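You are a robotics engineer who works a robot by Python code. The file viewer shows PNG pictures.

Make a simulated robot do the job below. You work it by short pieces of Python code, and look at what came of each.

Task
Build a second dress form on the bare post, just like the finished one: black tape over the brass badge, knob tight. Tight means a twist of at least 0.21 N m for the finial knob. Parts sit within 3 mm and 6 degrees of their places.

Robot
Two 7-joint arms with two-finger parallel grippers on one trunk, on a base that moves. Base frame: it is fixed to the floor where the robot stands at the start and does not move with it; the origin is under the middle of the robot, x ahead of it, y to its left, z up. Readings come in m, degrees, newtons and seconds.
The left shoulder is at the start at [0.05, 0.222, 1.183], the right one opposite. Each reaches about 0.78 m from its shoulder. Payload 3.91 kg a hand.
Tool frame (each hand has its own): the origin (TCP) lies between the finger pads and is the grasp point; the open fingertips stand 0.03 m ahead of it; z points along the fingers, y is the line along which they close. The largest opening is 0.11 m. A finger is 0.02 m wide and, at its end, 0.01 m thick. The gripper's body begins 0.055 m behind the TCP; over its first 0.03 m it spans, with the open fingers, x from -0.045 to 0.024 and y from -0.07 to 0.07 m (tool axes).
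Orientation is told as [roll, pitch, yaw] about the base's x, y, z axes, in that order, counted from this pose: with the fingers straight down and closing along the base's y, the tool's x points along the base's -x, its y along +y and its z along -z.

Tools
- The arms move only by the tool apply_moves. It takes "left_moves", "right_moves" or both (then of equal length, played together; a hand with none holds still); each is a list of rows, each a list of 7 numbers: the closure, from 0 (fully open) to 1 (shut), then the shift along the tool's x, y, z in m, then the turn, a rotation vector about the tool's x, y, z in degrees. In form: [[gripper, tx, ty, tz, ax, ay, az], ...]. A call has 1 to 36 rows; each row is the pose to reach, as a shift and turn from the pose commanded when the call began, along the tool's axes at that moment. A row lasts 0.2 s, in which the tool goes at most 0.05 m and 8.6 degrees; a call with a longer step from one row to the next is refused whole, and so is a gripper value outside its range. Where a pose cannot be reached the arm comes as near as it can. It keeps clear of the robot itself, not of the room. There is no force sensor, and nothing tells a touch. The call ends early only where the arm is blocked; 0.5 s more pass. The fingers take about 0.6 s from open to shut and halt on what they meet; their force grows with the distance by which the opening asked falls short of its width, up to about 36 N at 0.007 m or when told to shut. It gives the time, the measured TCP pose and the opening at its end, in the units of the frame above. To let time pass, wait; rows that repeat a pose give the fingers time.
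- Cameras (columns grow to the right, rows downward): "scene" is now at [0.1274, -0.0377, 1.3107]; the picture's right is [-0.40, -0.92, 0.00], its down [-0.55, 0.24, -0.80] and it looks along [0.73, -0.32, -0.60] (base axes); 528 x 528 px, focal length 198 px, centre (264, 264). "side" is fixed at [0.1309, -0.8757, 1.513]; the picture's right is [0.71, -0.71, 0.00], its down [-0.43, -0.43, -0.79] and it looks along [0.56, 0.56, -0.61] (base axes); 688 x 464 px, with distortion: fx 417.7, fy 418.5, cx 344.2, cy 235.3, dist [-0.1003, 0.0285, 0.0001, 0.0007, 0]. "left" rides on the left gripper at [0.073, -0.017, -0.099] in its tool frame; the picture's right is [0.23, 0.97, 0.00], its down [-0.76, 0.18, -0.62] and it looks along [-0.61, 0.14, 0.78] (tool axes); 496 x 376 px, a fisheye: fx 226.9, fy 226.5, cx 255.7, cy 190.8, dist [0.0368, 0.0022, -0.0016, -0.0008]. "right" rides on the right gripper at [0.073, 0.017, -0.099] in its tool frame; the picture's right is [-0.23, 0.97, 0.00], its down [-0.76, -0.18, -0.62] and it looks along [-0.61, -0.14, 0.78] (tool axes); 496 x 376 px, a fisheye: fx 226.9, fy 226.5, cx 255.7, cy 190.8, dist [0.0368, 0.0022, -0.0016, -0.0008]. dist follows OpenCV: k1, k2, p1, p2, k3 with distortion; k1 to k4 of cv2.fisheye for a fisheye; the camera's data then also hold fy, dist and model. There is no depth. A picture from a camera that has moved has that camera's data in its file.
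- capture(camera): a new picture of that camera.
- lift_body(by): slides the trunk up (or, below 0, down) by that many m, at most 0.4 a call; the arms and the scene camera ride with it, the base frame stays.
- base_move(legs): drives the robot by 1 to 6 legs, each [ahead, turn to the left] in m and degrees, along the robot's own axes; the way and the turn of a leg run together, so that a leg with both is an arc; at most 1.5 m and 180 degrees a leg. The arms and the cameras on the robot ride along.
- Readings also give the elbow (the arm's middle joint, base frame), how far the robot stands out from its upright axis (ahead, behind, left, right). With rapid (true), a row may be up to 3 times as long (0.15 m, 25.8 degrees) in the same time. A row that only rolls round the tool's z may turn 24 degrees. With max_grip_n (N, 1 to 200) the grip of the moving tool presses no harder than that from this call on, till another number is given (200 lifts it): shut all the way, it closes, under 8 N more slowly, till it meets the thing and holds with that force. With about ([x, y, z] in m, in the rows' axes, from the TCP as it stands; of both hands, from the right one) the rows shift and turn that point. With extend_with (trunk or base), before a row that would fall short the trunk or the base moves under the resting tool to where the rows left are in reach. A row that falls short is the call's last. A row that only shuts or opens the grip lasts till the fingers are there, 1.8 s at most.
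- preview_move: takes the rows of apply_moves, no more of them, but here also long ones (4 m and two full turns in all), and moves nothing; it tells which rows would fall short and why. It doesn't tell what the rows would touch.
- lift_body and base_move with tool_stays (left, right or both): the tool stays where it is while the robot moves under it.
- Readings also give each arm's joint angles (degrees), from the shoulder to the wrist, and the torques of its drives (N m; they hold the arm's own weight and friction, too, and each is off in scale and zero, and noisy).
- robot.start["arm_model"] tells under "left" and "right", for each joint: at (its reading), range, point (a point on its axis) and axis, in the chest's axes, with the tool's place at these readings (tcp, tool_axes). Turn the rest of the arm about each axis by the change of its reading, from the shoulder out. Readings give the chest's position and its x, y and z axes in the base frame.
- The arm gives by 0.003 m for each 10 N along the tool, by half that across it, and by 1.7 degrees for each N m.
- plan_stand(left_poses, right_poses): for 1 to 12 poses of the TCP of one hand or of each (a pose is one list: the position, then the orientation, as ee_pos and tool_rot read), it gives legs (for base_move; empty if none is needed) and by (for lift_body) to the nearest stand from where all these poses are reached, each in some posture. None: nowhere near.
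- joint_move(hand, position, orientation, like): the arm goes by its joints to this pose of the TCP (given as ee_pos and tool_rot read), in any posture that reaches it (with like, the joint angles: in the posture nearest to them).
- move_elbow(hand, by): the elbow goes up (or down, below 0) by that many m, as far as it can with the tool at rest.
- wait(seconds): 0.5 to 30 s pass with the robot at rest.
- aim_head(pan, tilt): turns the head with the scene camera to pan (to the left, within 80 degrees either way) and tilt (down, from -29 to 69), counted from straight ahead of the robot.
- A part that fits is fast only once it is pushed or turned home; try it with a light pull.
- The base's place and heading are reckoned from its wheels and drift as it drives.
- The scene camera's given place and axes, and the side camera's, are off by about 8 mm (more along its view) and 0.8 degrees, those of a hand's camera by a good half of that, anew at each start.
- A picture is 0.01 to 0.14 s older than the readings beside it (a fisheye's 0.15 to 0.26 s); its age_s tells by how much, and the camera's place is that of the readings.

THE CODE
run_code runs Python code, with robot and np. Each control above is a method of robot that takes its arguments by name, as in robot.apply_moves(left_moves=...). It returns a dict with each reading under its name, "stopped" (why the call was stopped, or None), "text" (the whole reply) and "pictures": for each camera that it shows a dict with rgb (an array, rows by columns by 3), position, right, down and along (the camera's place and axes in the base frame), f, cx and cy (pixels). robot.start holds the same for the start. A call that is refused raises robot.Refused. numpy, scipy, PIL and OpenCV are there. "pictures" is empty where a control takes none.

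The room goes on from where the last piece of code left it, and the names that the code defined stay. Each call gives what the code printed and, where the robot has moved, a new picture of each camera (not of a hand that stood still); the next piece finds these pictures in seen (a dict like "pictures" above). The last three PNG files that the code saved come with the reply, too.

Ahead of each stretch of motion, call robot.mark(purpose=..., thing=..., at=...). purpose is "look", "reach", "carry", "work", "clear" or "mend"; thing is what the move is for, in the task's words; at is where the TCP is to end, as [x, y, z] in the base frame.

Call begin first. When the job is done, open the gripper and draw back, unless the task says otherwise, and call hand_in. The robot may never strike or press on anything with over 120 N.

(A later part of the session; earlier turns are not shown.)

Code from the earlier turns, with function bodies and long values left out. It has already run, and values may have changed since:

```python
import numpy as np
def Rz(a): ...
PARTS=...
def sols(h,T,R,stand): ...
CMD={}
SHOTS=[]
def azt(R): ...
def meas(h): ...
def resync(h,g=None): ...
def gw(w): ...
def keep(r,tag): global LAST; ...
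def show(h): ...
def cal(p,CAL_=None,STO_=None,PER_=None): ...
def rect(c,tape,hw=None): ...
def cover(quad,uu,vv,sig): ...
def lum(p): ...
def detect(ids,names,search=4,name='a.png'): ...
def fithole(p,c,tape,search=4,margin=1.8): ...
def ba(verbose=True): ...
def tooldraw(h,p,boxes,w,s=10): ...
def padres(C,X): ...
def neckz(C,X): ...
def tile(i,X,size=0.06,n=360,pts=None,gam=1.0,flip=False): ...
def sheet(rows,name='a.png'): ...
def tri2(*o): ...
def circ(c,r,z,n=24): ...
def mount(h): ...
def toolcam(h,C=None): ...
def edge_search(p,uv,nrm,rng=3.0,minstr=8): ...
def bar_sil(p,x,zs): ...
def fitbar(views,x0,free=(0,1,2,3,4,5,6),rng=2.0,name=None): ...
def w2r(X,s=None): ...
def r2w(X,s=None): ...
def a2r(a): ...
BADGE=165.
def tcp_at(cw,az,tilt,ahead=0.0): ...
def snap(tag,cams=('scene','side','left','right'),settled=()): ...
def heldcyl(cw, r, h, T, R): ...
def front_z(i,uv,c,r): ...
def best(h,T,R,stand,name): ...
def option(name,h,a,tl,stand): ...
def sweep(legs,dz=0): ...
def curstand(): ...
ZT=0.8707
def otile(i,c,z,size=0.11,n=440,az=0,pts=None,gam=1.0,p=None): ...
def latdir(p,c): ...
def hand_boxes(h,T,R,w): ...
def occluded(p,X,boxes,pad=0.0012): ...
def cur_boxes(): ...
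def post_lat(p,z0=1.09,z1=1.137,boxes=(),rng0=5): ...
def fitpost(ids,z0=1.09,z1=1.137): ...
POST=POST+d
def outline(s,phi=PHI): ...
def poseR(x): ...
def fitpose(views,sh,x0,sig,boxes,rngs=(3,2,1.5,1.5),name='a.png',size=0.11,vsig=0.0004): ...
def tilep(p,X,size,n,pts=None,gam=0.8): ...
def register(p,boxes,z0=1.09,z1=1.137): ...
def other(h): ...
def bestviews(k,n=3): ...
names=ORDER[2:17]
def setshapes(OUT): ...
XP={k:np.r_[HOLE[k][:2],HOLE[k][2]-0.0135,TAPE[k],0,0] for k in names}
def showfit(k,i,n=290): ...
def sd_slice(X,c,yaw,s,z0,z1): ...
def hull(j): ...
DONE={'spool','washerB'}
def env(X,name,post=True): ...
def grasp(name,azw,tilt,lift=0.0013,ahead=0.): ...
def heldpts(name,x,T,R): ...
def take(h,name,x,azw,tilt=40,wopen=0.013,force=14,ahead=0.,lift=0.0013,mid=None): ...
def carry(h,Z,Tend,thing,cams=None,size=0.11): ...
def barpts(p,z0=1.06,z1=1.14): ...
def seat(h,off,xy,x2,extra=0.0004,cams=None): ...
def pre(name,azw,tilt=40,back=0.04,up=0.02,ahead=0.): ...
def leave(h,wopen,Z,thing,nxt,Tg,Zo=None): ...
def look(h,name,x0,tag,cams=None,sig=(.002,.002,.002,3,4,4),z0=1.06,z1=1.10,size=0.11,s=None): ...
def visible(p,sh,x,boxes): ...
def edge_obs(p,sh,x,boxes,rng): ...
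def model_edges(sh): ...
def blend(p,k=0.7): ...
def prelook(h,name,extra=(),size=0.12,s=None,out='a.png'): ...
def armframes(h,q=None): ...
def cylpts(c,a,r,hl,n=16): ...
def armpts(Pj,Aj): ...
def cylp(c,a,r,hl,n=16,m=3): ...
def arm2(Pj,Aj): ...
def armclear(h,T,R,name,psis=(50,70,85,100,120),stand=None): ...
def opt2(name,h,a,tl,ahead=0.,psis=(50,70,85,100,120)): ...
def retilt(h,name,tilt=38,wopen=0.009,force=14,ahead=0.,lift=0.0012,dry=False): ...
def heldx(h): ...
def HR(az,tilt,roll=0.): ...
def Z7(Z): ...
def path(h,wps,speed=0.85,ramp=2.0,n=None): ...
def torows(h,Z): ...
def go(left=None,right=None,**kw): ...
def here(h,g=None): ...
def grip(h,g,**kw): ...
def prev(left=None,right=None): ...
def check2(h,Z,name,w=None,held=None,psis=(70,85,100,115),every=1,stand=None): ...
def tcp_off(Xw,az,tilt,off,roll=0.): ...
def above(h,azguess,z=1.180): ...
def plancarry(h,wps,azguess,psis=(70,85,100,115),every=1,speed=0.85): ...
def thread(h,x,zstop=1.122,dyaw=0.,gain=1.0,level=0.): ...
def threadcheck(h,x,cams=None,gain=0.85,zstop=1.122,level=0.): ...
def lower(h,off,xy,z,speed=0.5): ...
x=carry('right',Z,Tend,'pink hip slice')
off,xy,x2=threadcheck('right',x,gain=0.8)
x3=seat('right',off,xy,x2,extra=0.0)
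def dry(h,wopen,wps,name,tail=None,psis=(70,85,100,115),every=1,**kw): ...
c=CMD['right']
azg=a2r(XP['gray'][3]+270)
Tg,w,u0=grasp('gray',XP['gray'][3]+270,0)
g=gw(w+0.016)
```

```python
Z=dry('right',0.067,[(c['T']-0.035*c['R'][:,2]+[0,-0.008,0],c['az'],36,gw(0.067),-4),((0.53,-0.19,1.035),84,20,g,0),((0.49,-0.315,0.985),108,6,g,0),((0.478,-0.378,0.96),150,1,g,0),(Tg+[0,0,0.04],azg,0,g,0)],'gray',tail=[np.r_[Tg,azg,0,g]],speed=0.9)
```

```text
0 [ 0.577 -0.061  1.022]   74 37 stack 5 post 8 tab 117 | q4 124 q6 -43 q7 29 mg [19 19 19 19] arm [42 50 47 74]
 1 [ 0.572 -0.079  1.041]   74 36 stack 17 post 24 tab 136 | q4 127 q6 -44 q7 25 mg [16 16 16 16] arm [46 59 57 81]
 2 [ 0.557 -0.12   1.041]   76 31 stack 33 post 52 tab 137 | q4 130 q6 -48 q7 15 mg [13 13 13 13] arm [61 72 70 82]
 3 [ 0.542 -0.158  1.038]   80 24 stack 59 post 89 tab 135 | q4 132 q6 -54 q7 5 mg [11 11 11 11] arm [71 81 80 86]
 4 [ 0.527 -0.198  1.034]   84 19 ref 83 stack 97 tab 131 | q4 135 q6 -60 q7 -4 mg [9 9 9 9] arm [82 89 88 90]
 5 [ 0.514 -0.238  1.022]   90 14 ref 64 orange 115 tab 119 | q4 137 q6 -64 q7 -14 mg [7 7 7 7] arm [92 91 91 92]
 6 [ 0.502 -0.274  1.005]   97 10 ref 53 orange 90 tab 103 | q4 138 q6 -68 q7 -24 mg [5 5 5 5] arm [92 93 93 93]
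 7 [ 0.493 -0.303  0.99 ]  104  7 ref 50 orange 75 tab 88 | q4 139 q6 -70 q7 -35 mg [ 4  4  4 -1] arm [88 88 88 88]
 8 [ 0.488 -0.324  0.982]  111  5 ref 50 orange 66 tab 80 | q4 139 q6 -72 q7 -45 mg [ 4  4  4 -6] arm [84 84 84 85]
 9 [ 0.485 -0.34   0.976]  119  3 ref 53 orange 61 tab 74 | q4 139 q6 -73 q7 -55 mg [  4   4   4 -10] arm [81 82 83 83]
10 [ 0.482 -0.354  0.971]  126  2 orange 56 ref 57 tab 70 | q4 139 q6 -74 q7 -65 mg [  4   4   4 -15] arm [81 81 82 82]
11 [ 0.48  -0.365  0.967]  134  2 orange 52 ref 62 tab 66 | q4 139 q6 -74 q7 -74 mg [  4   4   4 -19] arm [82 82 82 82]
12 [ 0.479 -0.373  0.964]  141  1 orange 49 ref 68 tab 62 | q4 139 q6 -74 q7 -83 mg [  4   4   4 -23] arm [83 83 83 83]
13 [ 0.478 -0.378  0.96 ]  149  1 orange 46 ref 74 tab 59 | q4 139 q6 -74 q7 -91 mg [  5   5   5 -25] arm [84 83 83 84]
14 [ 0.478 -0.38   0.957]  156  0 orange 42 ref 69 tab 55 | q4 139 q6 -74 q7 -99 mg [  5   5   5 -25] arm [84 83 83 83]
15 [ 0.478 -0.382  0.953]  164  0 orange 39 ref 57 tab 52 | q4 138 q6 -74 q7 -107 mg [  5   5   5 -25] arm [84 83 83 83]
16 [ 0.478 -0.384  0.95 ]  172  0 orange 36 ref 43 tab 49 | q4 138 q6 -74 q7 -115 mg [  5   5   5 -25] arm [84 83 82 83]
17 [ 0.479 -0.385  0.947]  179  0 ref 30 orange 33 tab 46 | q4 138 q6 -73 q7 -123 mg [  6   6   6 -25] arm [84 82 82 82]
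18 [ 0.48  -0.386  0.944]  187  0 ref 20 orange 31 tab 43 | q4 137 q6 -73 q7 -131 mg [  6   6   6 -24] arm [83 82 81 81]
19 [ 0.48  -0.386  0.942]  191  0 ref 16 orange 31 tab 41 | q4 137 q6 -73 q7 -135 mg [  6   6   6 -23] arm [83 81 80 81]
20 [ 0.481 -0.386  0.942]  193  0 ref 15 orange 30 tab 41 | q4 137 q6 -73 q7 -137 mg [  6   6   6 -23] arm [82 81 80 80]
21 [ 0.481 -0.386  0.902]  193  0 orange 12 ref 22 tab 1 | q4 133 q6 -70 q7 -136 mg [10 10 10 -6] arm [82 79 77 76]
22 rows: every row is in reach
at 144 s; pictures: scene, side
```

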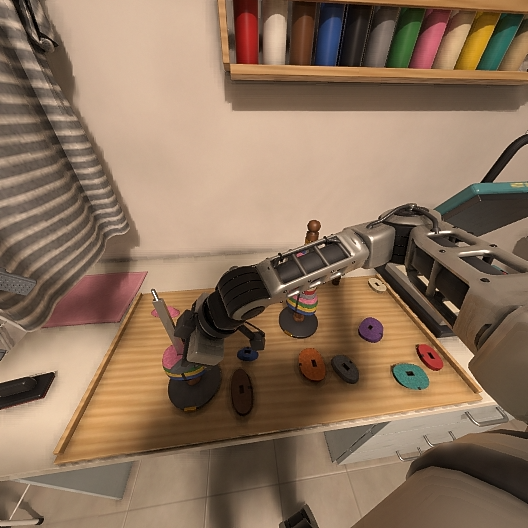

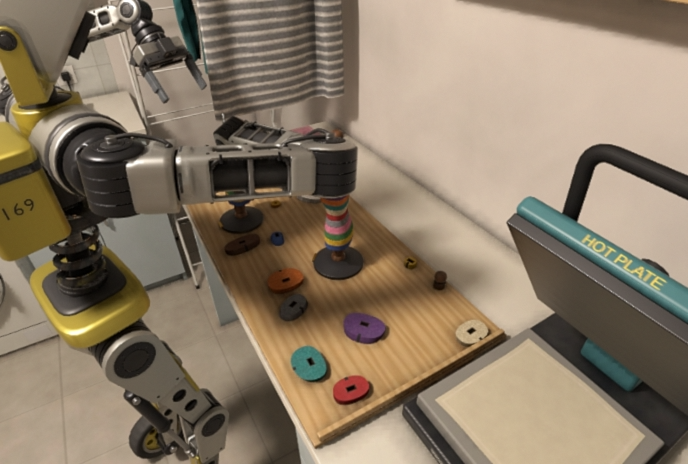

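```python
leave('right',0.067,Z,'pink hip slice','gray slice',Tg)
x,s=prelook('right','gray',extra=('side',)); print(x,XP['gray'])
def stackview(name='b.png',cams=('scene','left'),z=None,size=0.16):
    s=snap('stack',cams,settled=tuple(CMD)); js=[j for j,k in enumerate(names) if k in DONE]; z=z or 0.9408+0.0135*max(js)-0.01
    pts=np.array([[*POST,0.9408+0.0135*j] for j in range(max(js)+2)])
    sheet([[tilep(cal(p),np.r_[POST,z],size,600) for p in s.values()]],name); return s
stackview();
```

```text
right at [ 0.5783 -0.0564  1.014 ] az,tilt [74.9 38. ] err mm [-0.3 -0.2 -0.6] rot [-0.12  0.18  0.14] w 0.0668 q [83.5, 34.4, -98.5, 124.0, 58.1, -49.4, 24.6] elbow [0.5284, -0.4504, 1.2043] chest [0.2091, -0.0888, 1.2341]
right at [ 0.4788 -0.3848  0.9431] az,tilt [-166.6    0.1] err mm [-1.9  1.1  1.1] rot [-0.02  0.1  -0.03] w 0.0638 q [82.1, 86.3, -108.9, 137.7, 69.3, -72.9, -136.7] elbow [0.3123, -0.6033, 1.2239] chest [0.2087, -0.0874, 1.236]
right #111 TCP by camera data - cmd mm [ 0.4  0.7 -0.3] [0.06 0.18 0.  ]
fit-x0: mm [-0.9 -0.1 -0.2] deg [-0.6 -0.  -0. ] sd [0.6 0.6 0.3] [0.7 0.2 0.2] [(111, 99, 0.34), (112, 26, 1.04)]
[  0.4776  -0.3863   0.8704 -77.2353  -0.0413  -0.0381] [  0.4785  -0.3862   0.8707 -76.615    0.       0.    ]
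left #114 TCP by camera data - cmd mm [0.2 0.3 1.2] [-0.04 -0.13 -0.31]
at 150 s; pictures: scene, right, side, a.png, b.png
```

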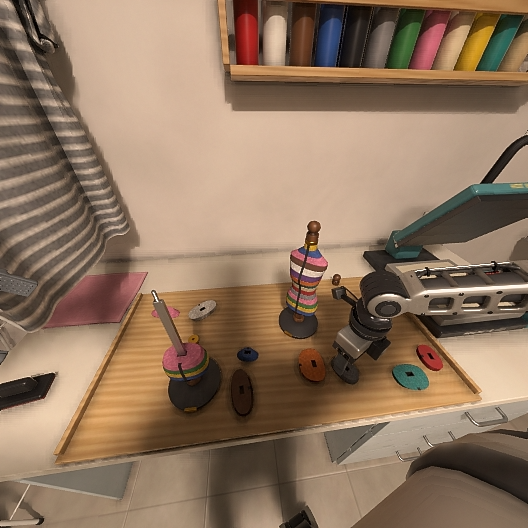

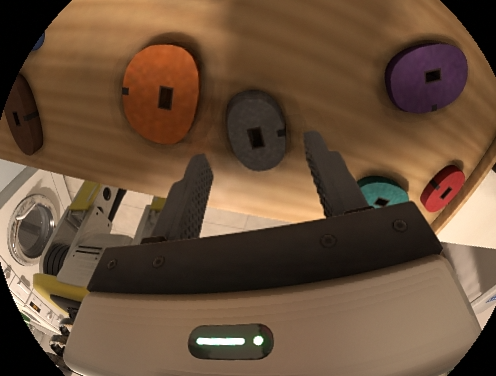

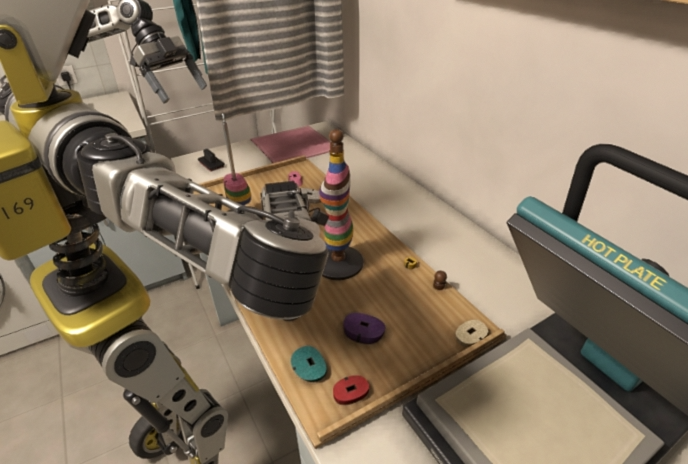

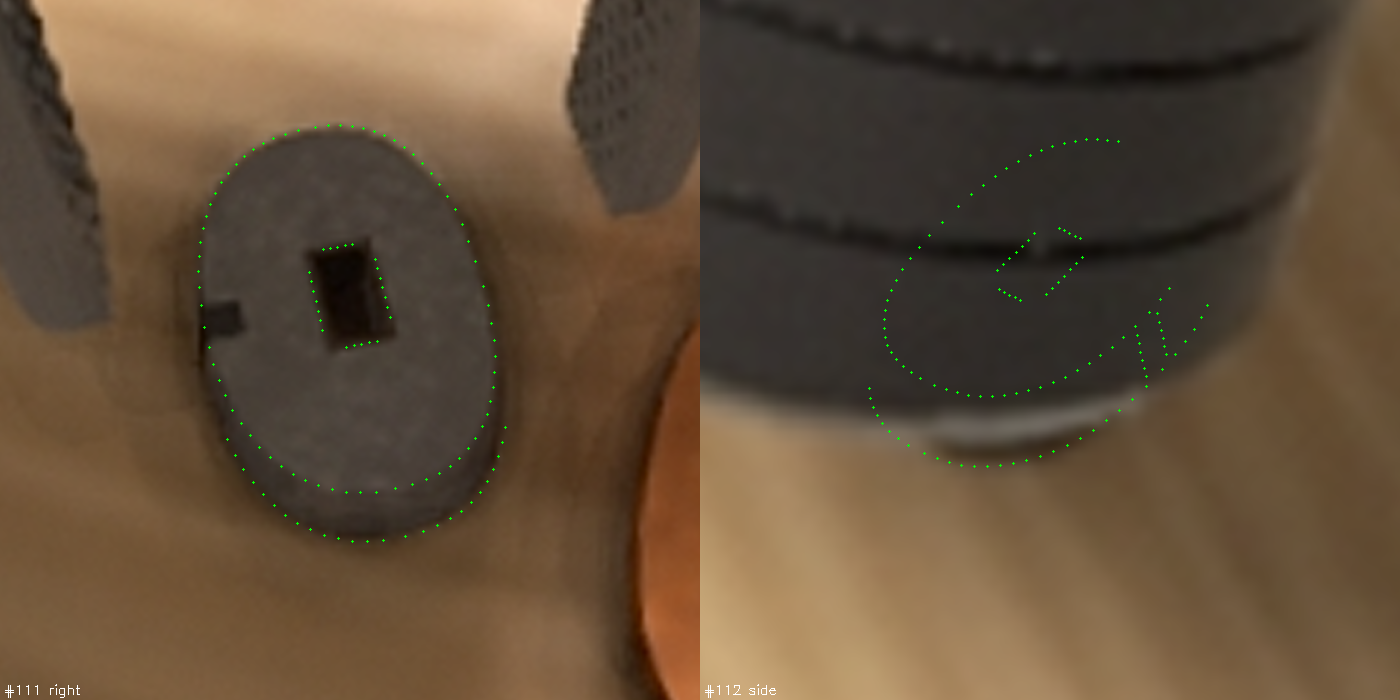

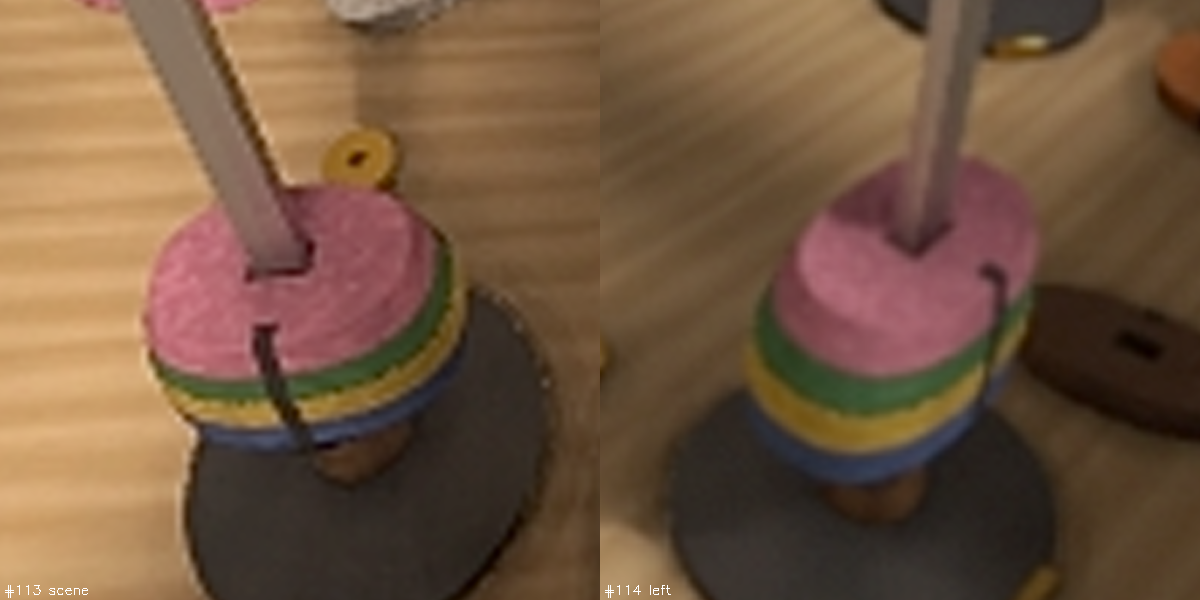

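```python
x,_=prelook('right','gray',s={'right':s['right']}); print(x)
take('right','gray',x,x[3]+270,tilt=0,wopen=0.013,force=14,lift=0.0010,mid=np.array([0,0,0.016]))
c=CMD['right']; Tq=c['T'].copy(); dd=np.array([-0.005,-0.012,0])
robot.mark(purpose='carry',thing='gray slice',at=list(Tq+dd))
go(right=path('right',[(Tq+0.25*dd+[0,0,0.006],c['az']-8,0,1),(Tq+0.9*dd+[0,0,0.006],143,0,1),(Tq+dd+[0,0,0.0002],135,0,1)],speed=0.9))
xn=heldx('right'); xn[2]=ZT; XP['gray']=xn; PARTS['gray']=(xn[0],xn[1],xn[3])+PARTS['gray'][3:]
retilt('right','gray',dry=True)
x,s=prelook('right','gray'); print(x,xn)
```

```text
fit-x0: mm [-0.8 -0.3 -0.2] deg [-0.5 -0.  -0. ] sd [0.7 0.7 0.3] [0.7 0.2 0.2] [(111, 99, 0.33)]
[  0.4777  -0.3865   0.8704 -77.1324  -0.0408  -0.0442]
right at [ 0.4779 -0.3853  0.902 ] az,tilt [-167.1    0.2] err mm [-2.3  0.7  0.3] rot [-0.04  0.19 -0.01] w 0.0595 q [76.5, 82.8, -112.1, 133.6, 62.8, -66.6, -133.9] elbow [0.3308, -0.5978, 1.2184] chest [0.2087, -0.0875, 1.236]
right at [ 0.4781 -0.3852  0.9019] az,tilt [-167.1   -0. ] err mm [-2.1  0.8  0.2] rot [ 0.    0.   -0.01] w 0.046 q [76.4, 82.9, -112.0, 133.6, 62.6, -66.4, -133.8] elbow [0.328, -0.5978, 1.2144] chest [0.2087, -0.0874, 1.2359]
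expected width 0.0469
right at [ 0.4751 -0.3969  0.9018] az,tilt [135.   -0.2] err mm [-0.1  1.1 -0.1] rot [-0.07 -0.21  0.  ] w 0.0457 q [72.2, 85.9, -107.9, 133.6, 62.5, -65.9, -78.8] elbow [0.313, -0.6005, 1.2165] chest [0.2088, -0.0874, 1.236]
 0 [ 0.475 -0.398  0.903]  135  2 orange 21 teal 53 tab 1 | q4 131 q6 -70 q7 -85 mg [ 12  12  12 -15] arm [92 88 84 82]
 1 [ 0.476 -0.398  0.904]  135  9 orange 22 teal 54 tab 2 | q4 127 q6 -70 q7 -91 mg [ 16  16  16 -14] arm [91 87 84 82]
 2 [ 0.476 -0.399  0.906]  135 15 orange 22 teal 54 tab 3 | q4 123 q6 -71 q7 -98 mg [ 18  21  21 -11] arm [85 85 85 85]
 3 [ 0.477 -0.4    0.906]  135 22 orange 21 teal 54 tab 3 | q4 118 q6 -73 q7 -104 mg [16 26 26 -4] arm [77 79 79 78]
 4 [ 0.479 -0.402  0.905]  135 28 orange 22 ref 52 tab 3 | q4 112 q6 -75 q7 -110 mg [14 26 32  7] arm [71 71 71 69]
 5 [ 0.482 -0.405  0.903]  135 35 orange 22 purple 43 tab 1 | q4 105 q6 -79 q7 -115 mg [11 24 35 18] arm [72 72 72 72]
 6 [ 0.483 -0.406  0.902]  135 38 orange 22 purple 36 tab 1 | q4 103 q6 -81 q7 -117 mg [10 22 34 23] arm [76 76 76 75]
right #115 TCP by camera data - cmd mm [ 1.3 -0.1  0. ] [ 0.02 -0.28 -0.01]
fit-x0: mm [ 0.5  0.4 -0.1] deg [ 0. -0.  0.] sd [0.7 0.7 0.3] [0.7 0.2 0.2] [(115, 66, 0.2)]
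[   0.4737   -0.3979    0.8706 -134.8069   -0.0341    0.0164] [   0.4732   -0.3984    0.8707 -134.8374    0.        0.    ]
at 154 s; pictures: scene, right, side, a.png
```

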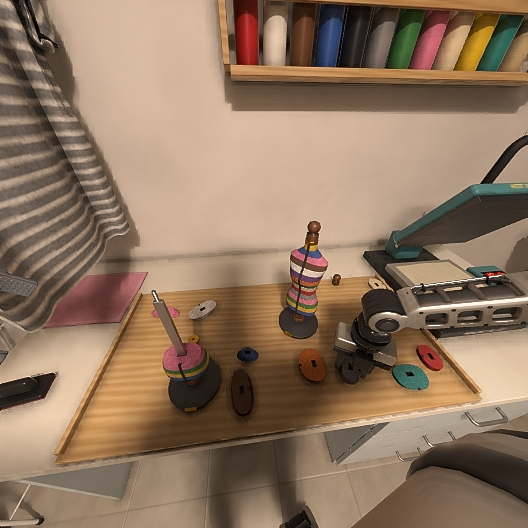

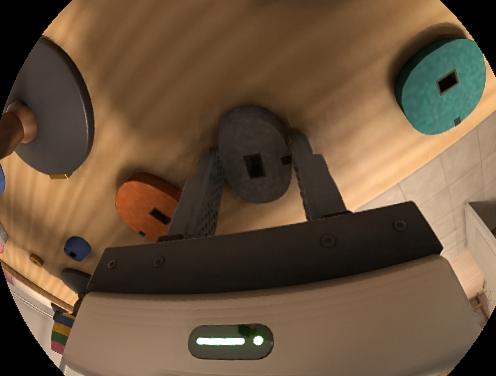

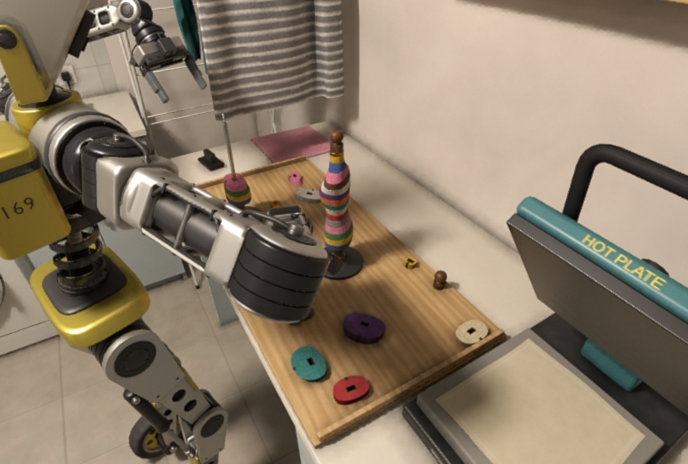

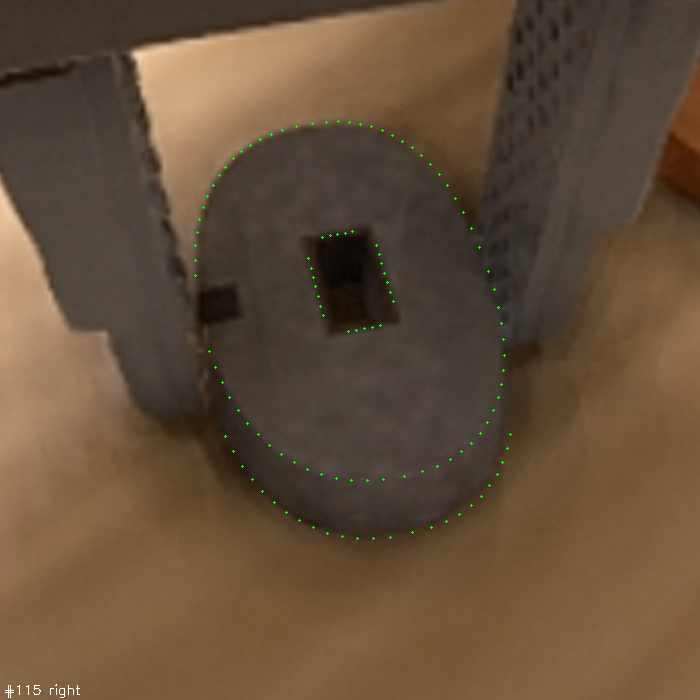

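```python
robot.mark(purpose='reach',thing='gray slice',at=list(grasp('gray',135,38)[0]))
retilt('right','gray',lift=0.0010)
c=CMD['right']
Z,Tend=plancarry('right',[(c['T']+[0,0,0.02],132,38,1),((0.497,-0.385,0.98),103,38,1),((0.52,-0.305,1.085),78,38,1),((0.55,-0.17,1.198),75,38,1)],75,speed=0.8)
```

```text
right at [ 0.4746 -0.3964  0.9017] az,tilt [134.8   0.2] err mm [-0.6  1.6 -0.2] rot [ 0.14  0.14 -0.2 ] w 0.0558 q [72.2, 85.8, -107.9, 133.5, 63.0, -65.9, -78.9] elbow [0.3158, -0.603, 1.219] chest [0.2086, -0.0873, 1.236]
right at [ 0.4806 -0.4045  0.9025] az,tilt [135.1  38.4] err mm [-2.3  1.2  1.2] rot [0.45 0.12 0.11] w 0.0558 q [72.0, 78.9, -107.0, 103.0, 116.2, -72.9, -121.7] elbow [0.3473, -0.5956, 1.21] chest [0.2081, -0.0878, 1.2382]
right at [ 0.4805 -0.4041  0.9024] az,tilt [135.1  38.3] err mm [-2.4  1.6  1.1] rot [0.21 0.21 0.1 ] w 0.0456 q [72.0, 78.8, -106.8, 103.1, 116.0, -73.0, -121.3] elbow [0.3473, -0.5956, 1.21] chest [0.2082, -0.0879, 1.2382]
expected width 0.046857496096645114
 0 [ 0.483 -0.406  0.908]  134 38 orange 27 purple 42 tab 7 held:orange 37 | q4 103 q6 -81 q7 -117 mg [10 22 34 21] arm [77 77 76 76]
 1 [ 0.483 -0.406  0.924]  131 38 orange 33 ref 55 tab 23 held:orange 37 | q4 106 q6 -80 q7 -114 mg [11 23 34 10] arm [82 82 81 80]
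 2 [ 0.484 -0.404  0.94 ]  125 38 orange 41 ref 59 tab 39 held:orange 40 | q4 108 q6 -79 q7 -110 mg [12 24 36 -5] arm [91 91 90 89]
 3 [ 0.487 -0.401  0.951]  119 38 orange 48 ref 62 tab 50 held:orange 44 | q4 110 q6 -76 q7 -104 mg [ 15  27  33 -22] arm [100  99  97  96]
 4 [ 0.491 -0.395  0.961]  112 38 orange 54 ref 63 tab 60 held:orange 48 | q4 113 q6 -72 q7 -99 mg [ 18  30  31 -27] arm [106 105 104 102]
 5 [ 0.495 -0.388  0.973]  105 38 ref 59 orange 63 tab 72 held:orange 58 | q4 116 q6 -69 q7 -93 mg [ 21  28  10 -12] arm [111 110 108 106]
 6 [ 0.499 -0.379  0.991]   99 38 ref 52 orange 79 tab 90 held:orange 76 | q4 119 q6 -65 q7 -85 mg [  24   24  -16 -111] arm [118 116 114 110]
 7 [ 0.504 -0.365  1.012]   92 38 ref 42 orange 98 tab 111 held:ref 80 | q4 124 q6 -61 q7 -76 mg [  20   20  -36 -105] arm [126 125 122 117]
 8 [ 0.509 -0.347  1.037]   85 38 ref 36 orange 122 tab 136 held:ref 78 | q4 129 q6 -56 q7 -66 mg [  14   14  -53 -104] arm [127 127 127 127]
 9 [ 0.515 -0.323  1.065]   80 38 ref 38 orange 151 tab 164 held:ref 71 | q4 134 q6 -52 q7 -53 mg [  10   10  -74 -106] arm [122 123 125 129]
10 [ 0.522 -0.297  1.093]   77 38 ref 40 orange 179 tab 192 held:ref 72 | q4 136 q6 -50 q7 -42 mg [   7    7  -99 -112] arm [111 113 116 122]
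11 [ 0.528 -0.272  1.122]   76 38 ref 55 stack 199 tab 221 held:ref 81 | q4 137 q6 -49 q7 -33 mg [  6   6 -21 -32] arm [108 109 109 112]
12 [ 0.533 -0.246  1.149]   75 38 ref 62 post 173 tab 248 held:ref 101 | q4 137 q6 -50 q7 -25 mg [  7   7   2 -18] arm [116 116 116 117]
13 [ 0.539 -0.217  1.174]   75 38 ref 75 post 145 tab 273 held:post 124 | q4 135 q6 -50 q7 -16 mg [ 9  9  9 -4] arm [130 130 130 130]
14 [ 0.546 -0.185  1.194]   75 38 ref 100 post 116 tab 293 held:post 93 | q4 132 q6 -51 q7 -8 mg [11 11 11 10] arm [130 142 146 145]
15 [ 0.555 -0.149  1.202]   74 38 post 82 ref 128 tab 301 held:post 58 | q4 129 q6 -52 q7 0 mg [15 15 15 15] arm [112 140 151 159]
16 [ 0.566 -0.112  1.207]   74 38 post 50 ref 151 tab 306 held:post 22 | q4 125 q6 -53 q7 5 mg [19 19 19 19] arm [ 90 127 157 174]
17 [ 0.575 -0.081  1.21 ]   74 38 post 33 ref 162 tab 309 held:post 15 | q4 120 q6 -54 q7 9 mg [23 23 23 23] arm [ 70 115 153 179]
18 [ 0.58  -0.063  1.211]   74 38 post 25 ref 170 tab 310 held:post 24 | q4 118 q6 -54 q7 11 mg [26 26 26 26] arm [ 59 107 150 181]
19 [ 0.582 -0.057  1.211]   74 38 post 25 ref 173 tab 310 held:post 24 | q4 117 q6 -54 q7 11 mg [27 27 27 27] arm [ 55 104 149 181]
 0 [ 0.582 -0.057  1.161]   74 38 post 19 stack 134 tab 260 | q4 120 q6 -50 q7 14 mg [23 23 23 23] arm [ 42  75 115 147]
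 1 [ 0.582 -0.057  1.116]   74 38 post 19 stack 90 tab 215 | q4 122 q6 -46 q7 17 mg [22 22 22 22] arm [ 46  54  85 118]
 2 [ 0.582 -0.057  1.071]   74 38 post 4 stack 45 tab 170 | q4 122 q6 -43 q7 20 mg [22 22 22 22] arm [37 46 59 90]
 3 [ 0.582 -0.057  1.026]   74 38 stack 0 post 4 tab 125 | q4 121 q6 -39 q7 22 mg [23 23 23 23] arm [37 47 42 64]
24 rows: every row is in reach
at 158 s; pictures: scene, right, side
```

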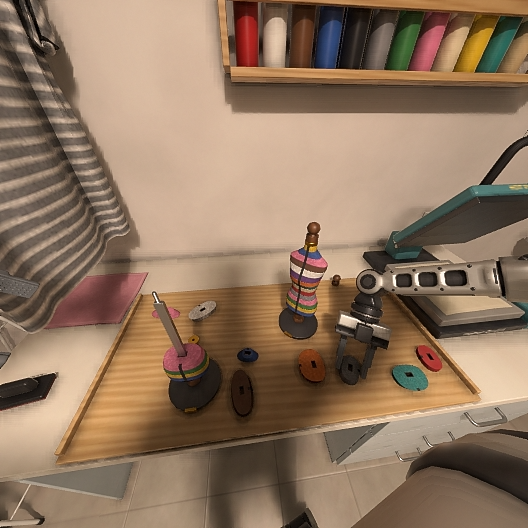

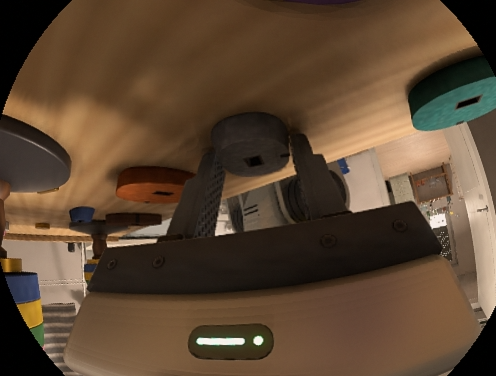

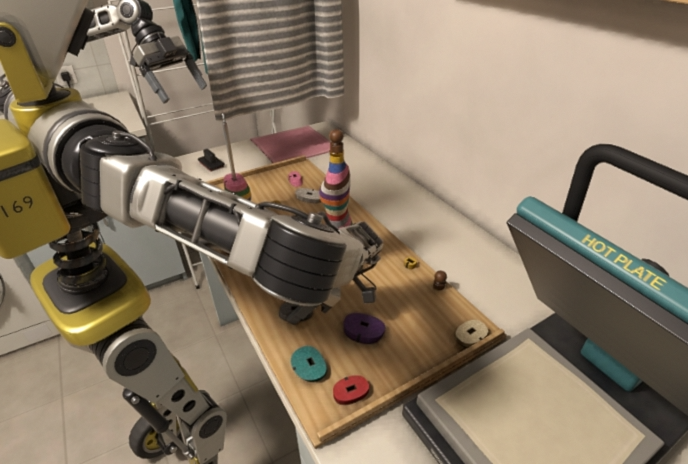

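```python
x=carry('right',Z,Tend,'gray slice'); print(x)
```

```text
right at [ 0.5818 -0.0554  1.2104] az,tilt [74.8 38. ] err mm [ 0.   1.3 -0.2] rot [ 0.04  0.15 -0.01] w 0.0455 q [106.9, 34.6, -83.3, 117.3, 101.4, -60.7, 14.1] elbow [0.5177, -0.4545, 1.3111] chest [0.2088, -0.0875, 1.237]
right #116 TCP by camera data - cmd mm [ 1.1  0.1 -0.9] [ 0.04  0.09 -0.22]
left #118 TCP by camera data - cmd mm [0.2 0.3 1.3] [-0.03 -0.14 -0.32]
  #116 right post off by 1.4 mm (dir 157), width -0.1
  #117 scene post off by -0.3 mm (dir 106), width +0.7
  #118 left not registered (np.float64(-0.0019165557181266488), array([0.9733, 0.2294, 0.    ]), np.float64(0.002149626830243525))
fit-x0: mm [ 2.4 -0.4 -0.6] deg [-0.  -0.5 -0.1] sd [0.3 0.4 0.4] [0.8 0.2 0.4] [(116, 100, 0.2), (117, 45, 0.13), (118, 57, 0.27)]
[  0.5853  -0.0473   1.1794 164.977   -0.5349  -0.0512]
at 162 s; pictures: scene, right, side, a.png
```

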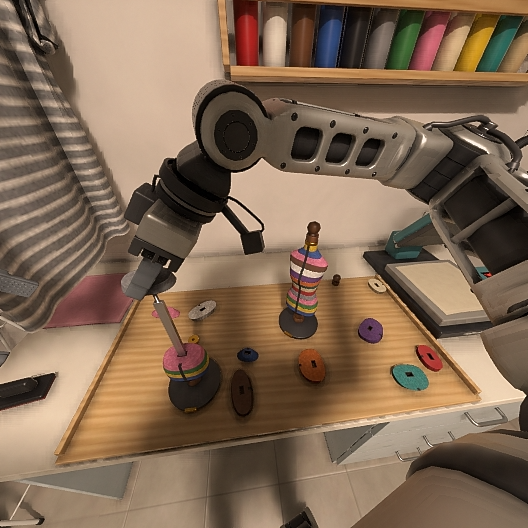

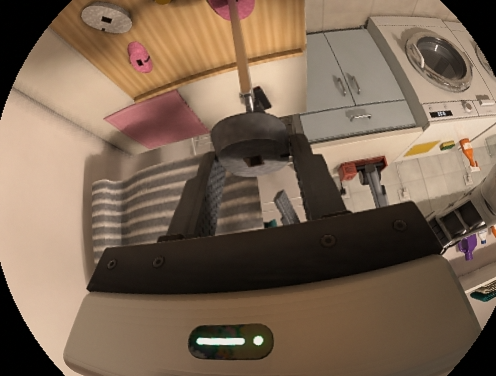

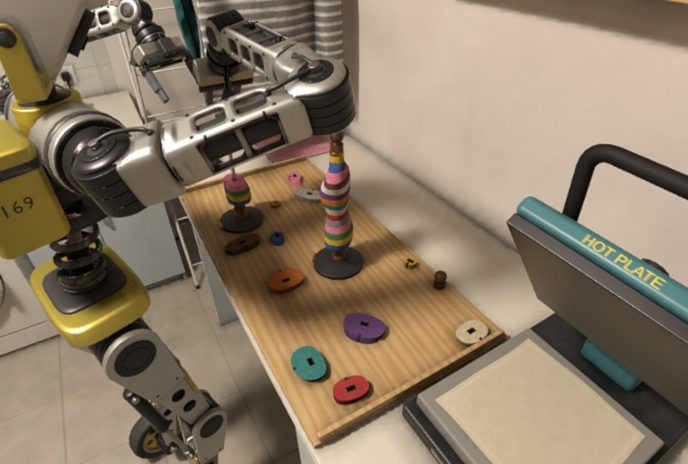

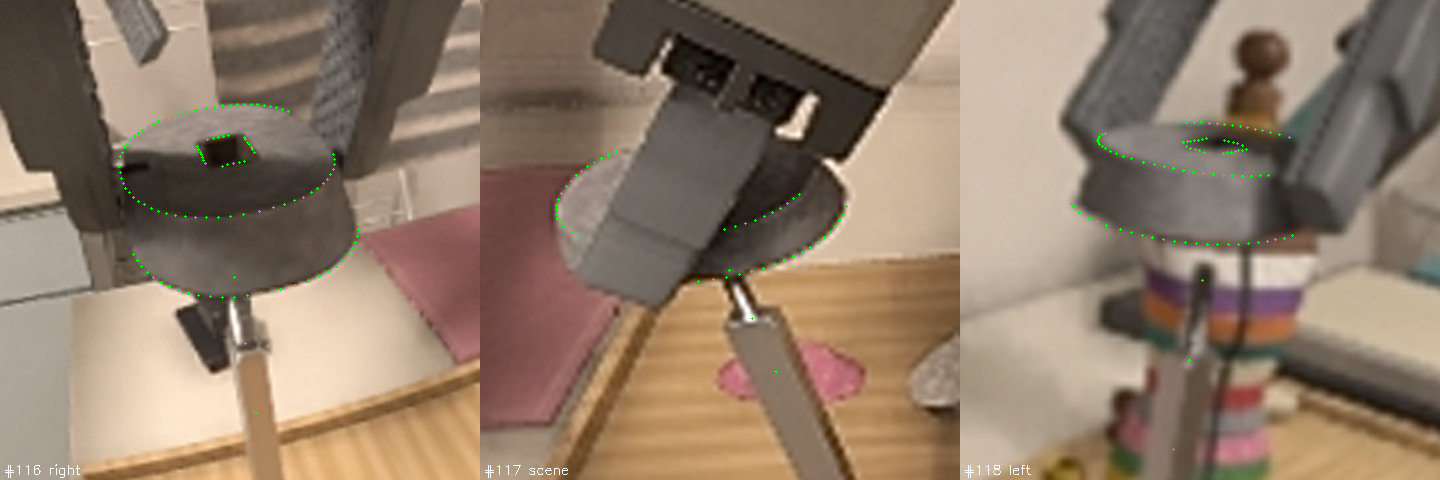

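```python
s={p['cam']:p for p in SHOTS[-3:-1]}
xb=look('right','gray',np.r_[POST,1.18,BADGE,0,0],'above',z0=1.09,z1=1.137,s=s); print(xb)
xm=0.5*(x+xb)
if np.linalg.norm(xb[:2]-x[:2])<0.0015:
    off,xy,x2=threadcheck('right',xm,gain=0.8); print(x2)
```

```text
#116 right post off by 1.4 mm (dir 157), width -0.1
  #117 scene post off by -0.3 mm (dir 106), width +0.7
fit-x0: mm [ 2.8  0.2 -1.3] deg [-1.3 -0.4  0.5] sd [0.3 0.4 0.5] [0.8 0.2 0.5] [(116, 100, 0.18), (117, 45, 0.1)]
[  0.5857  -0.0467   1.1787 163.7363  -0.3899   0.4583]
right at [ 0.5797 -0.0566  1.153 ] az,tilt [75.2 38.1] err mm [-0.1  0.  -0.5] rot [ 0.12  0.05 -0.06] w 0.0455 q [101.9, 35.7, -88.8, 121.4, 92.9, -55.0, 15.9] elbow [0.518, -0.4551, 1.2902] chest [0.2072, -0.0877, 1.2361]
right #119 TCP by camera data - cmd mm [ 0.2 -0.3 -2.2] [ 0.07 -0.   -0.08]
left #121 TCP by camera data - cmd mm [0.3 0.3 1.2] [-0.04 -0.12 -0.32]
  #119 right post off by 1.6 mm (dir 156), width -0.0
  #120 scene post off by -0.2 mm (dir 106), width +0.8
  #121 left post off by -1.6 mm (dir 13), width +1.0
fit-x0: mm [ 0.3  0.1 -0.1] deg [-2.4 -0.3  0.8] sd [0.2 0.4 0.4] [0.7 0.2 0.5] [(119, 97, 0.21), (120, 30, 0.23), (121, 29, 0.56)]
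[  0.5832  -0.0469   1.1219 162.6327  -0.2992   0.7649]
at 164 s; pictures: scene, right, side, a.png
```

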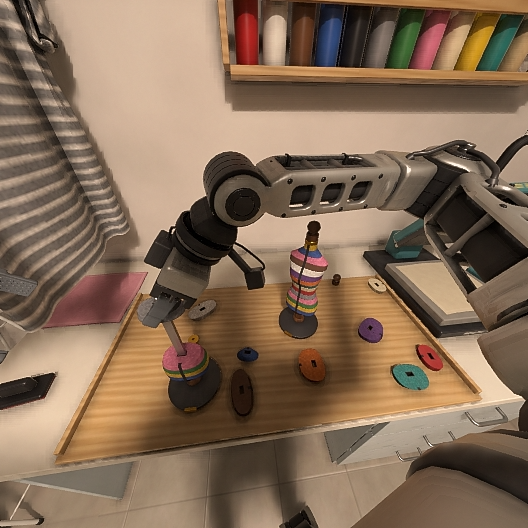

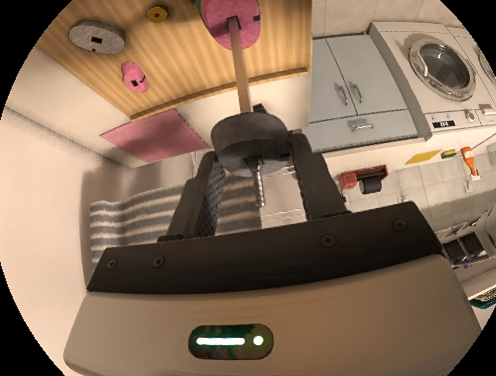

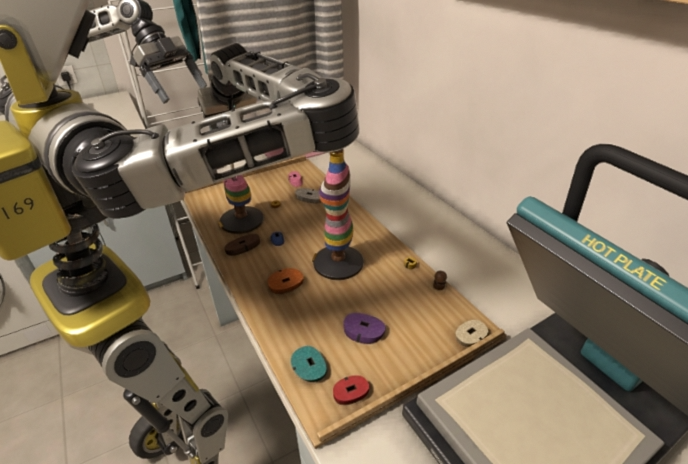

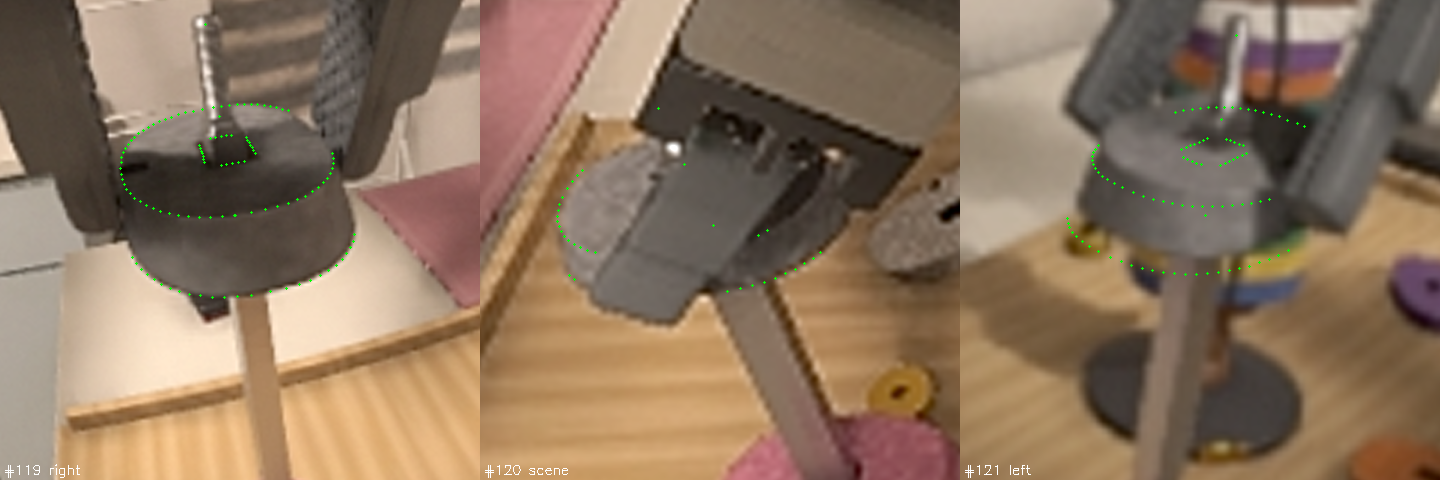

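```python
x3=seat('right',off,xy,x2,extra=-0.0005); print(x3)
for a in (-112.4,67.6): opt2('red','right',a,38,psis=(70,85,100,115))
```

```text
right at [ 0.5783 -0.0546  1.0269] az,tilt [75.2 38.1] err mm [-1.4  2.1  1.1] rot [ 0.1  -0.03 -0.02] w 0.0455 q [88.2, 34.9, -100.8, 121.7, 69.5, -44.2, 20.8] elbow [0.5257, -0.455, 1.2251] chest [0.2079, -0.0892, 1.2368]
right #122 TCP by camera data - cmd mm [-0.2  0.3  1. ] [ 0.17 -0.16 -0.09]
fit-x0: mm [-2.2 -0.   1.4] deg [-3.3 -0.4  1.5] sd [0.6 0.6 0.6] [1.1 0.3 0.6] [(122, 78, 0.28), (123, 28, 0.21)]
[  0.5808  -0.0469   0.9962 161.6757  -0.4253   1.5351]
===== red right -112.4 > -15 tilt 38 w 0.062
pick [ 0.43  -0.592  0.902] hand [('rim', 20), ('teal', 23), ('purple', 40)]
  psi70 mg3 wrist/ref 140 q=[-32, 51, 16, 120, 20, -111, 122]
  psi85 mg9 wrist/ref 147 q=[-38, 63, 13, 120, 31, -105, 135]
  psi100 mg17 wrist/ref 147 q=[-46, 76, 12, 120, 40, -98, 146]
  psi115 mg-26 wrist/ref 144 q=[-92, 87, 51, 120, 48, -89, 155]
above [ 0.574 -0.043  1.211] hand [('post', 32), ('towel', 180), ('stack', 185)]
  psi70 mg-21 elbow/ref 79 q=[87, -6, -63, 108, 54, -136, 106]
  psi85 mg-10 elbow/ref 75 q=[98, -1, -71, 108, 68, -125, 114]
  psi100 mg1 elbow/ref 119 q=[109, 2, -81, 108, 78, -114, 118]
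  psi115 mg13 elbow/ref 183 q=[121, 3, -90, 108, 87, -101, 119]
seat [ 0.574 -0.043  1.039] hand [('post', 6), ('stack', 13), ('pbase', 68)]
  psi70 mg-6 elbow/ref 51 q=[69, 1, -84, 113, 37, -121, 112]
  psi85 mg2 elbow/ref 49 q=[82, 1, -93, 113, 50, -113, 122]
  psi100 mg12 elbow/ref 52 q=[94, -1, -102, 113, 60, -102, 130]
  psi115 mg19 fore/post 71 q=[106, -4, -110, 113, 69, -91, 136]
===== red right 67.6 > 165 tilt 38 w 0.062
pick [ 0.422 -0.612  0.902] hand [('hot', 10), ('rim', 19), ('teal', 24)]
  psi70 mg20 wrist/hot 108 q=[-42, 47, 50, 83, 97, -94, -103]
  psi85 mg12 wrist/hot 109 q=[-54, 53, 47, 83, 108, -84, -105]
  psi100 mg0 wrist/hot 111 q=[-67, 60, 47, 83, 120, -75, -110]
  psi115 mg-16 wrist/hot 113 q=[-83, 66, 50, 83, 133, -67, -116]
above [ 0.595 -0.049  1.211] hand [('post', 32), ('towel', 174), ('stack', 185)]
  psi70 mg0 elbow/ref 44 q=[92, 5, -66, 66, 123, -116, -86]
  psi85 mg5 elbow/ref 62 q=[99, 7, -79, 66, 133, -109, -91]
  psi100 mg11 elbow/ref 106 q=[107, 8, -93, 66, 144, -104, -98]
  psi115 mg9 fore/ref 144 q=[115, 6, -107, 66, 155, -100, -105]
seat [ 0.595 -0.049  1.039] hand [('post', 6), ('stack', 13), ('pbase', 68)]
  psi70 mg11 fore/ref 22 q=[74, 8, -74, 71, 109, -104, -96]
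  psi85 mg19 fore/ref 15 q=[83, 9, -88, 71, 120, -96, -100]
  psi100 mg26 elbow/ref 26 q=[91, 9, -102, 71, 132, -89, -105]
  psi115 mg19 elbow/ref 56 q=[99, 6, -115, 71, 145, -83, -112]
at 166 s; pictures: scene, right, side, a.png
```

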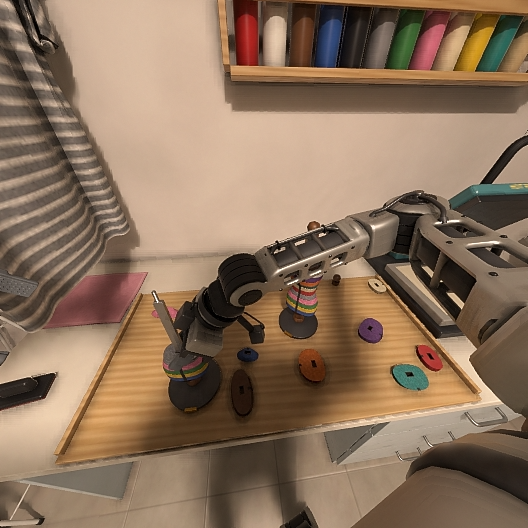

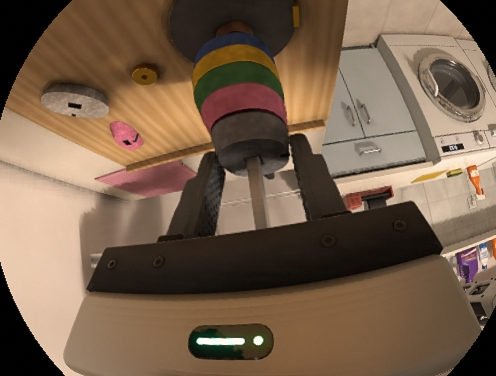

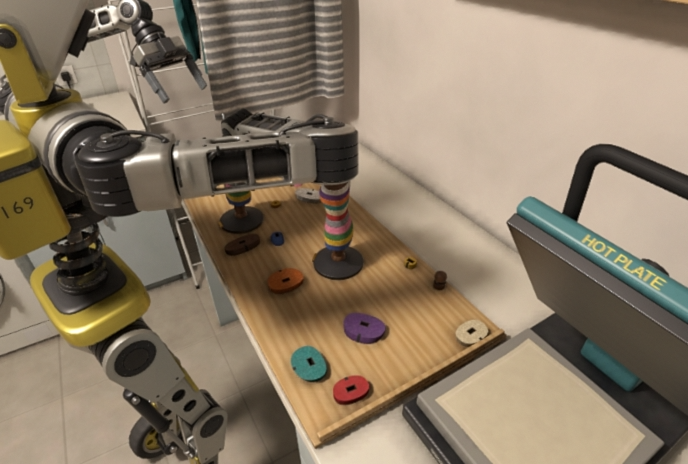

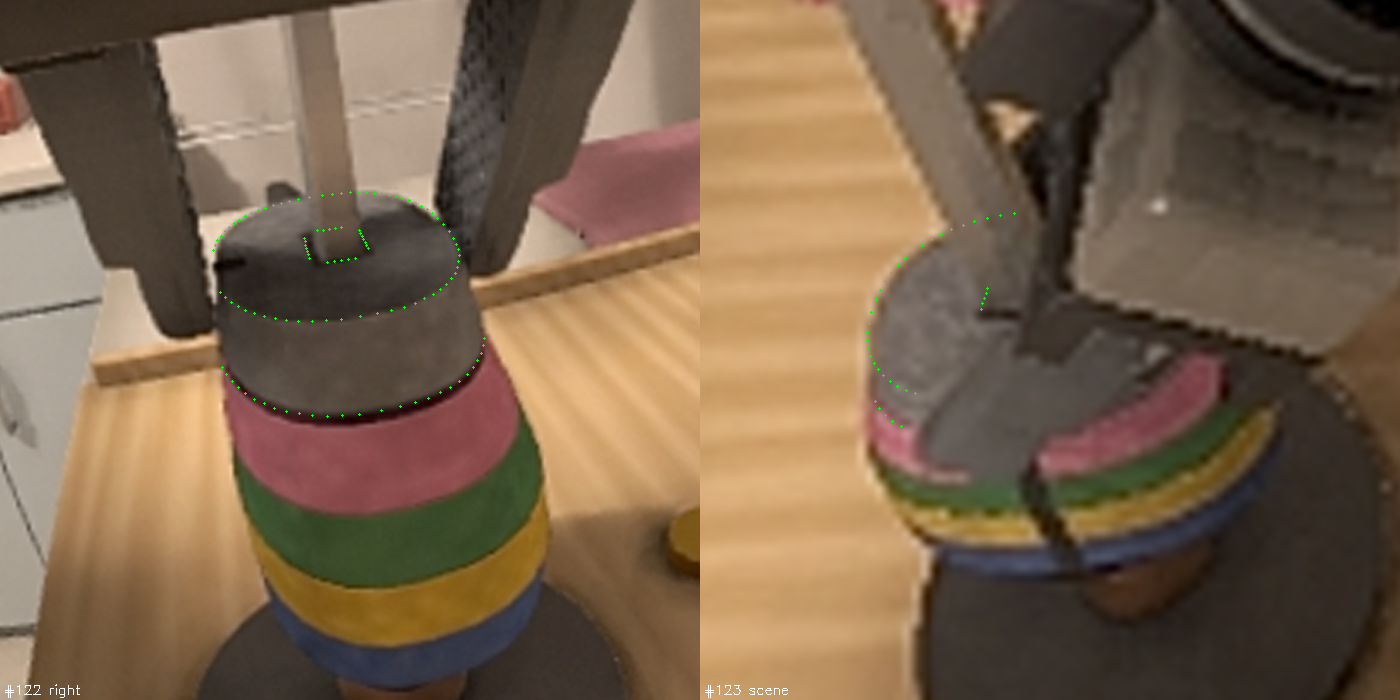

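```python
DONE.add('gray')
c=CMD['right']; a=XP['red'][3]; Tp,Tg,w=pre('red',a,38,back=0.025,up=0.025); g=gw(w+0.016); print(Tp,Tg,w)
Z=dry('right',0.062,[(c['T']-0.035*c['R'][:,2]+[0,-0.008,0],c['az'],36,gw(0.062)),((0.53,-0.20,1.045),76,28,g),((0.49,-0.37,1.01),74,30,g),(Tp,a2r(a),38,g)],'red',tail=[np.r_[Tg,a2r(a),38,g]],speed=0.85)
```

```text
[ 0.4159 -0.6266  0.9463] [ 0.4218 -0.6124  0.9016] 0.06204219110018716
 0 [ 0.579 -0.061  1.032]   75 37 stack 6 post 7 tab 131 | q4 122 q6 -40 q7 21 mg [22 22 22 22] arm [39 50 45 67]
 1 [ 0.576 -0.077  1.05 ]   75 36 stack 14 post 21 tab 149 | q4 124 q6 -42 q7 18 mg [20 20 20 20] arm [42 54 54 76]
 2 [ 0.565 -0.114  1.053]   75 33 stack 33 post 48 tab 151 | q4 128 q6 -45 q7 14 mg [15 15 15 15] arm [58 67 67 80]
 3 [ 0.549 -0.15   1.05 ]   75 30 stack 59 post 82 tab 148 | q4 133 q6 -48 q7 10 mg [11 11 11 11] arm [75 82 81 86]
 4 [ 0.534 -0.187  1.046]   75 28 ref 82 stack 92 tab 144 | q4 137 q6 -50 q7 4 mg [7 7 7 7] arm [92 95 94 94]
 5 [ 0.523 -0.224  1.042]   75 28 ref 61 stack 128 tab 139 | q4 140 q6 -50 q7 -3 mg [4 4 4 3] arm [97 97 97 97]
 6 [ 0.514 -0.262  1.035]   75 28 ref 48 orange 122 tab 133 | q4 141 q6 -50 q7 -14 mg [  3   3   3 -14] arm [93 93 93 93]
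 7 [ 0.506 -0.3    1.027]   75 28 ref 47 orange 111 tab 124 | q4 140 q6 -50 q7 -26 mg [  3   3 -32 -29] arm [ 99  99  99 100]
 8 [ 0.498 -0.338  1.018]   74 29 ref 49 orange 102 tab 115 | q4 138 q6 -52 q7 -38 mg [   5    5  -53 -105] arm [119 119 120 122]
 9 [ 0.489 -0.375  1.009]   73 30 ref 65 orange 99 tab 107 | q4 135 q6 -54 q7 -50 mg [  9   6 -36 -82] arm [153 153 153 153]
10 [ 0.479 -0.413  1.   ]   73 30 ref 83 purple 107 tab 98 | q4 131 q6 -57 q7 -61 mg [ 13   1 -29 -67] arm [175 174 174 172]
11 [ 0.469 -0.45   0.992]   72 31 purple 82 teal 90 tab 90 | q4 125 q6 -60 q7 -71 mg [ 18   0 -26 -57] arm [145 145 146 146]
12 [ 0.458 -0.487  0.983]   71 32 purple 67 teal 68 tab 81 | q4 118 q6 -64 q7 -80 mg [ 16  -1 -23 -50] arm [125 126 127 131]
13 [ 0.448 -0.524  0.973]   70 33 teal 58 purple 59 tab 72 | q4 111 q6 -67 q7 -88 mg [ 16   0 -20 -45] arm [119 121 124 129]
14 [ 0.437 -0.561  0.964]   69 35 teal 49 purple 62 tab 62 | q4 102 q6 -71 q7 -95 mg [ 16   1 -17 -39] arm [125 126 122 118]
15 [ 0.425 -0.597  0.954]   68 36 teal 47 hot 63 tab 53 | q4 93 q6 -75 q7 -102 mg [ 17   3 -14 -34] arm [123 122 119 115]
16 [ 0.418 -0.619  0.948]   67 37 hot 40 rim 43 tab 47 | q4 86 q6 -78 q7 -107 mg [ 17   5 -11 -30] arm [123 122 120 117]
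17 [ 0.416 -0.627  0.946]   67 38 hot 33 rim 37 tab 45 | q4 84 q6 -79 q7 -108 mg [ 17   5 -10 -29] arm [123 122 120 118]
18 [ 0.422 -0.612  0.902]   67 38 hot 10 rim 19 tab 1 | q4 83 q6 -75 q7 -109 mg [ 21  12  -1 -17] arm [108 109 111 114]
19 rows: every row is in reach
at 166 s; pictures: scene, side
```

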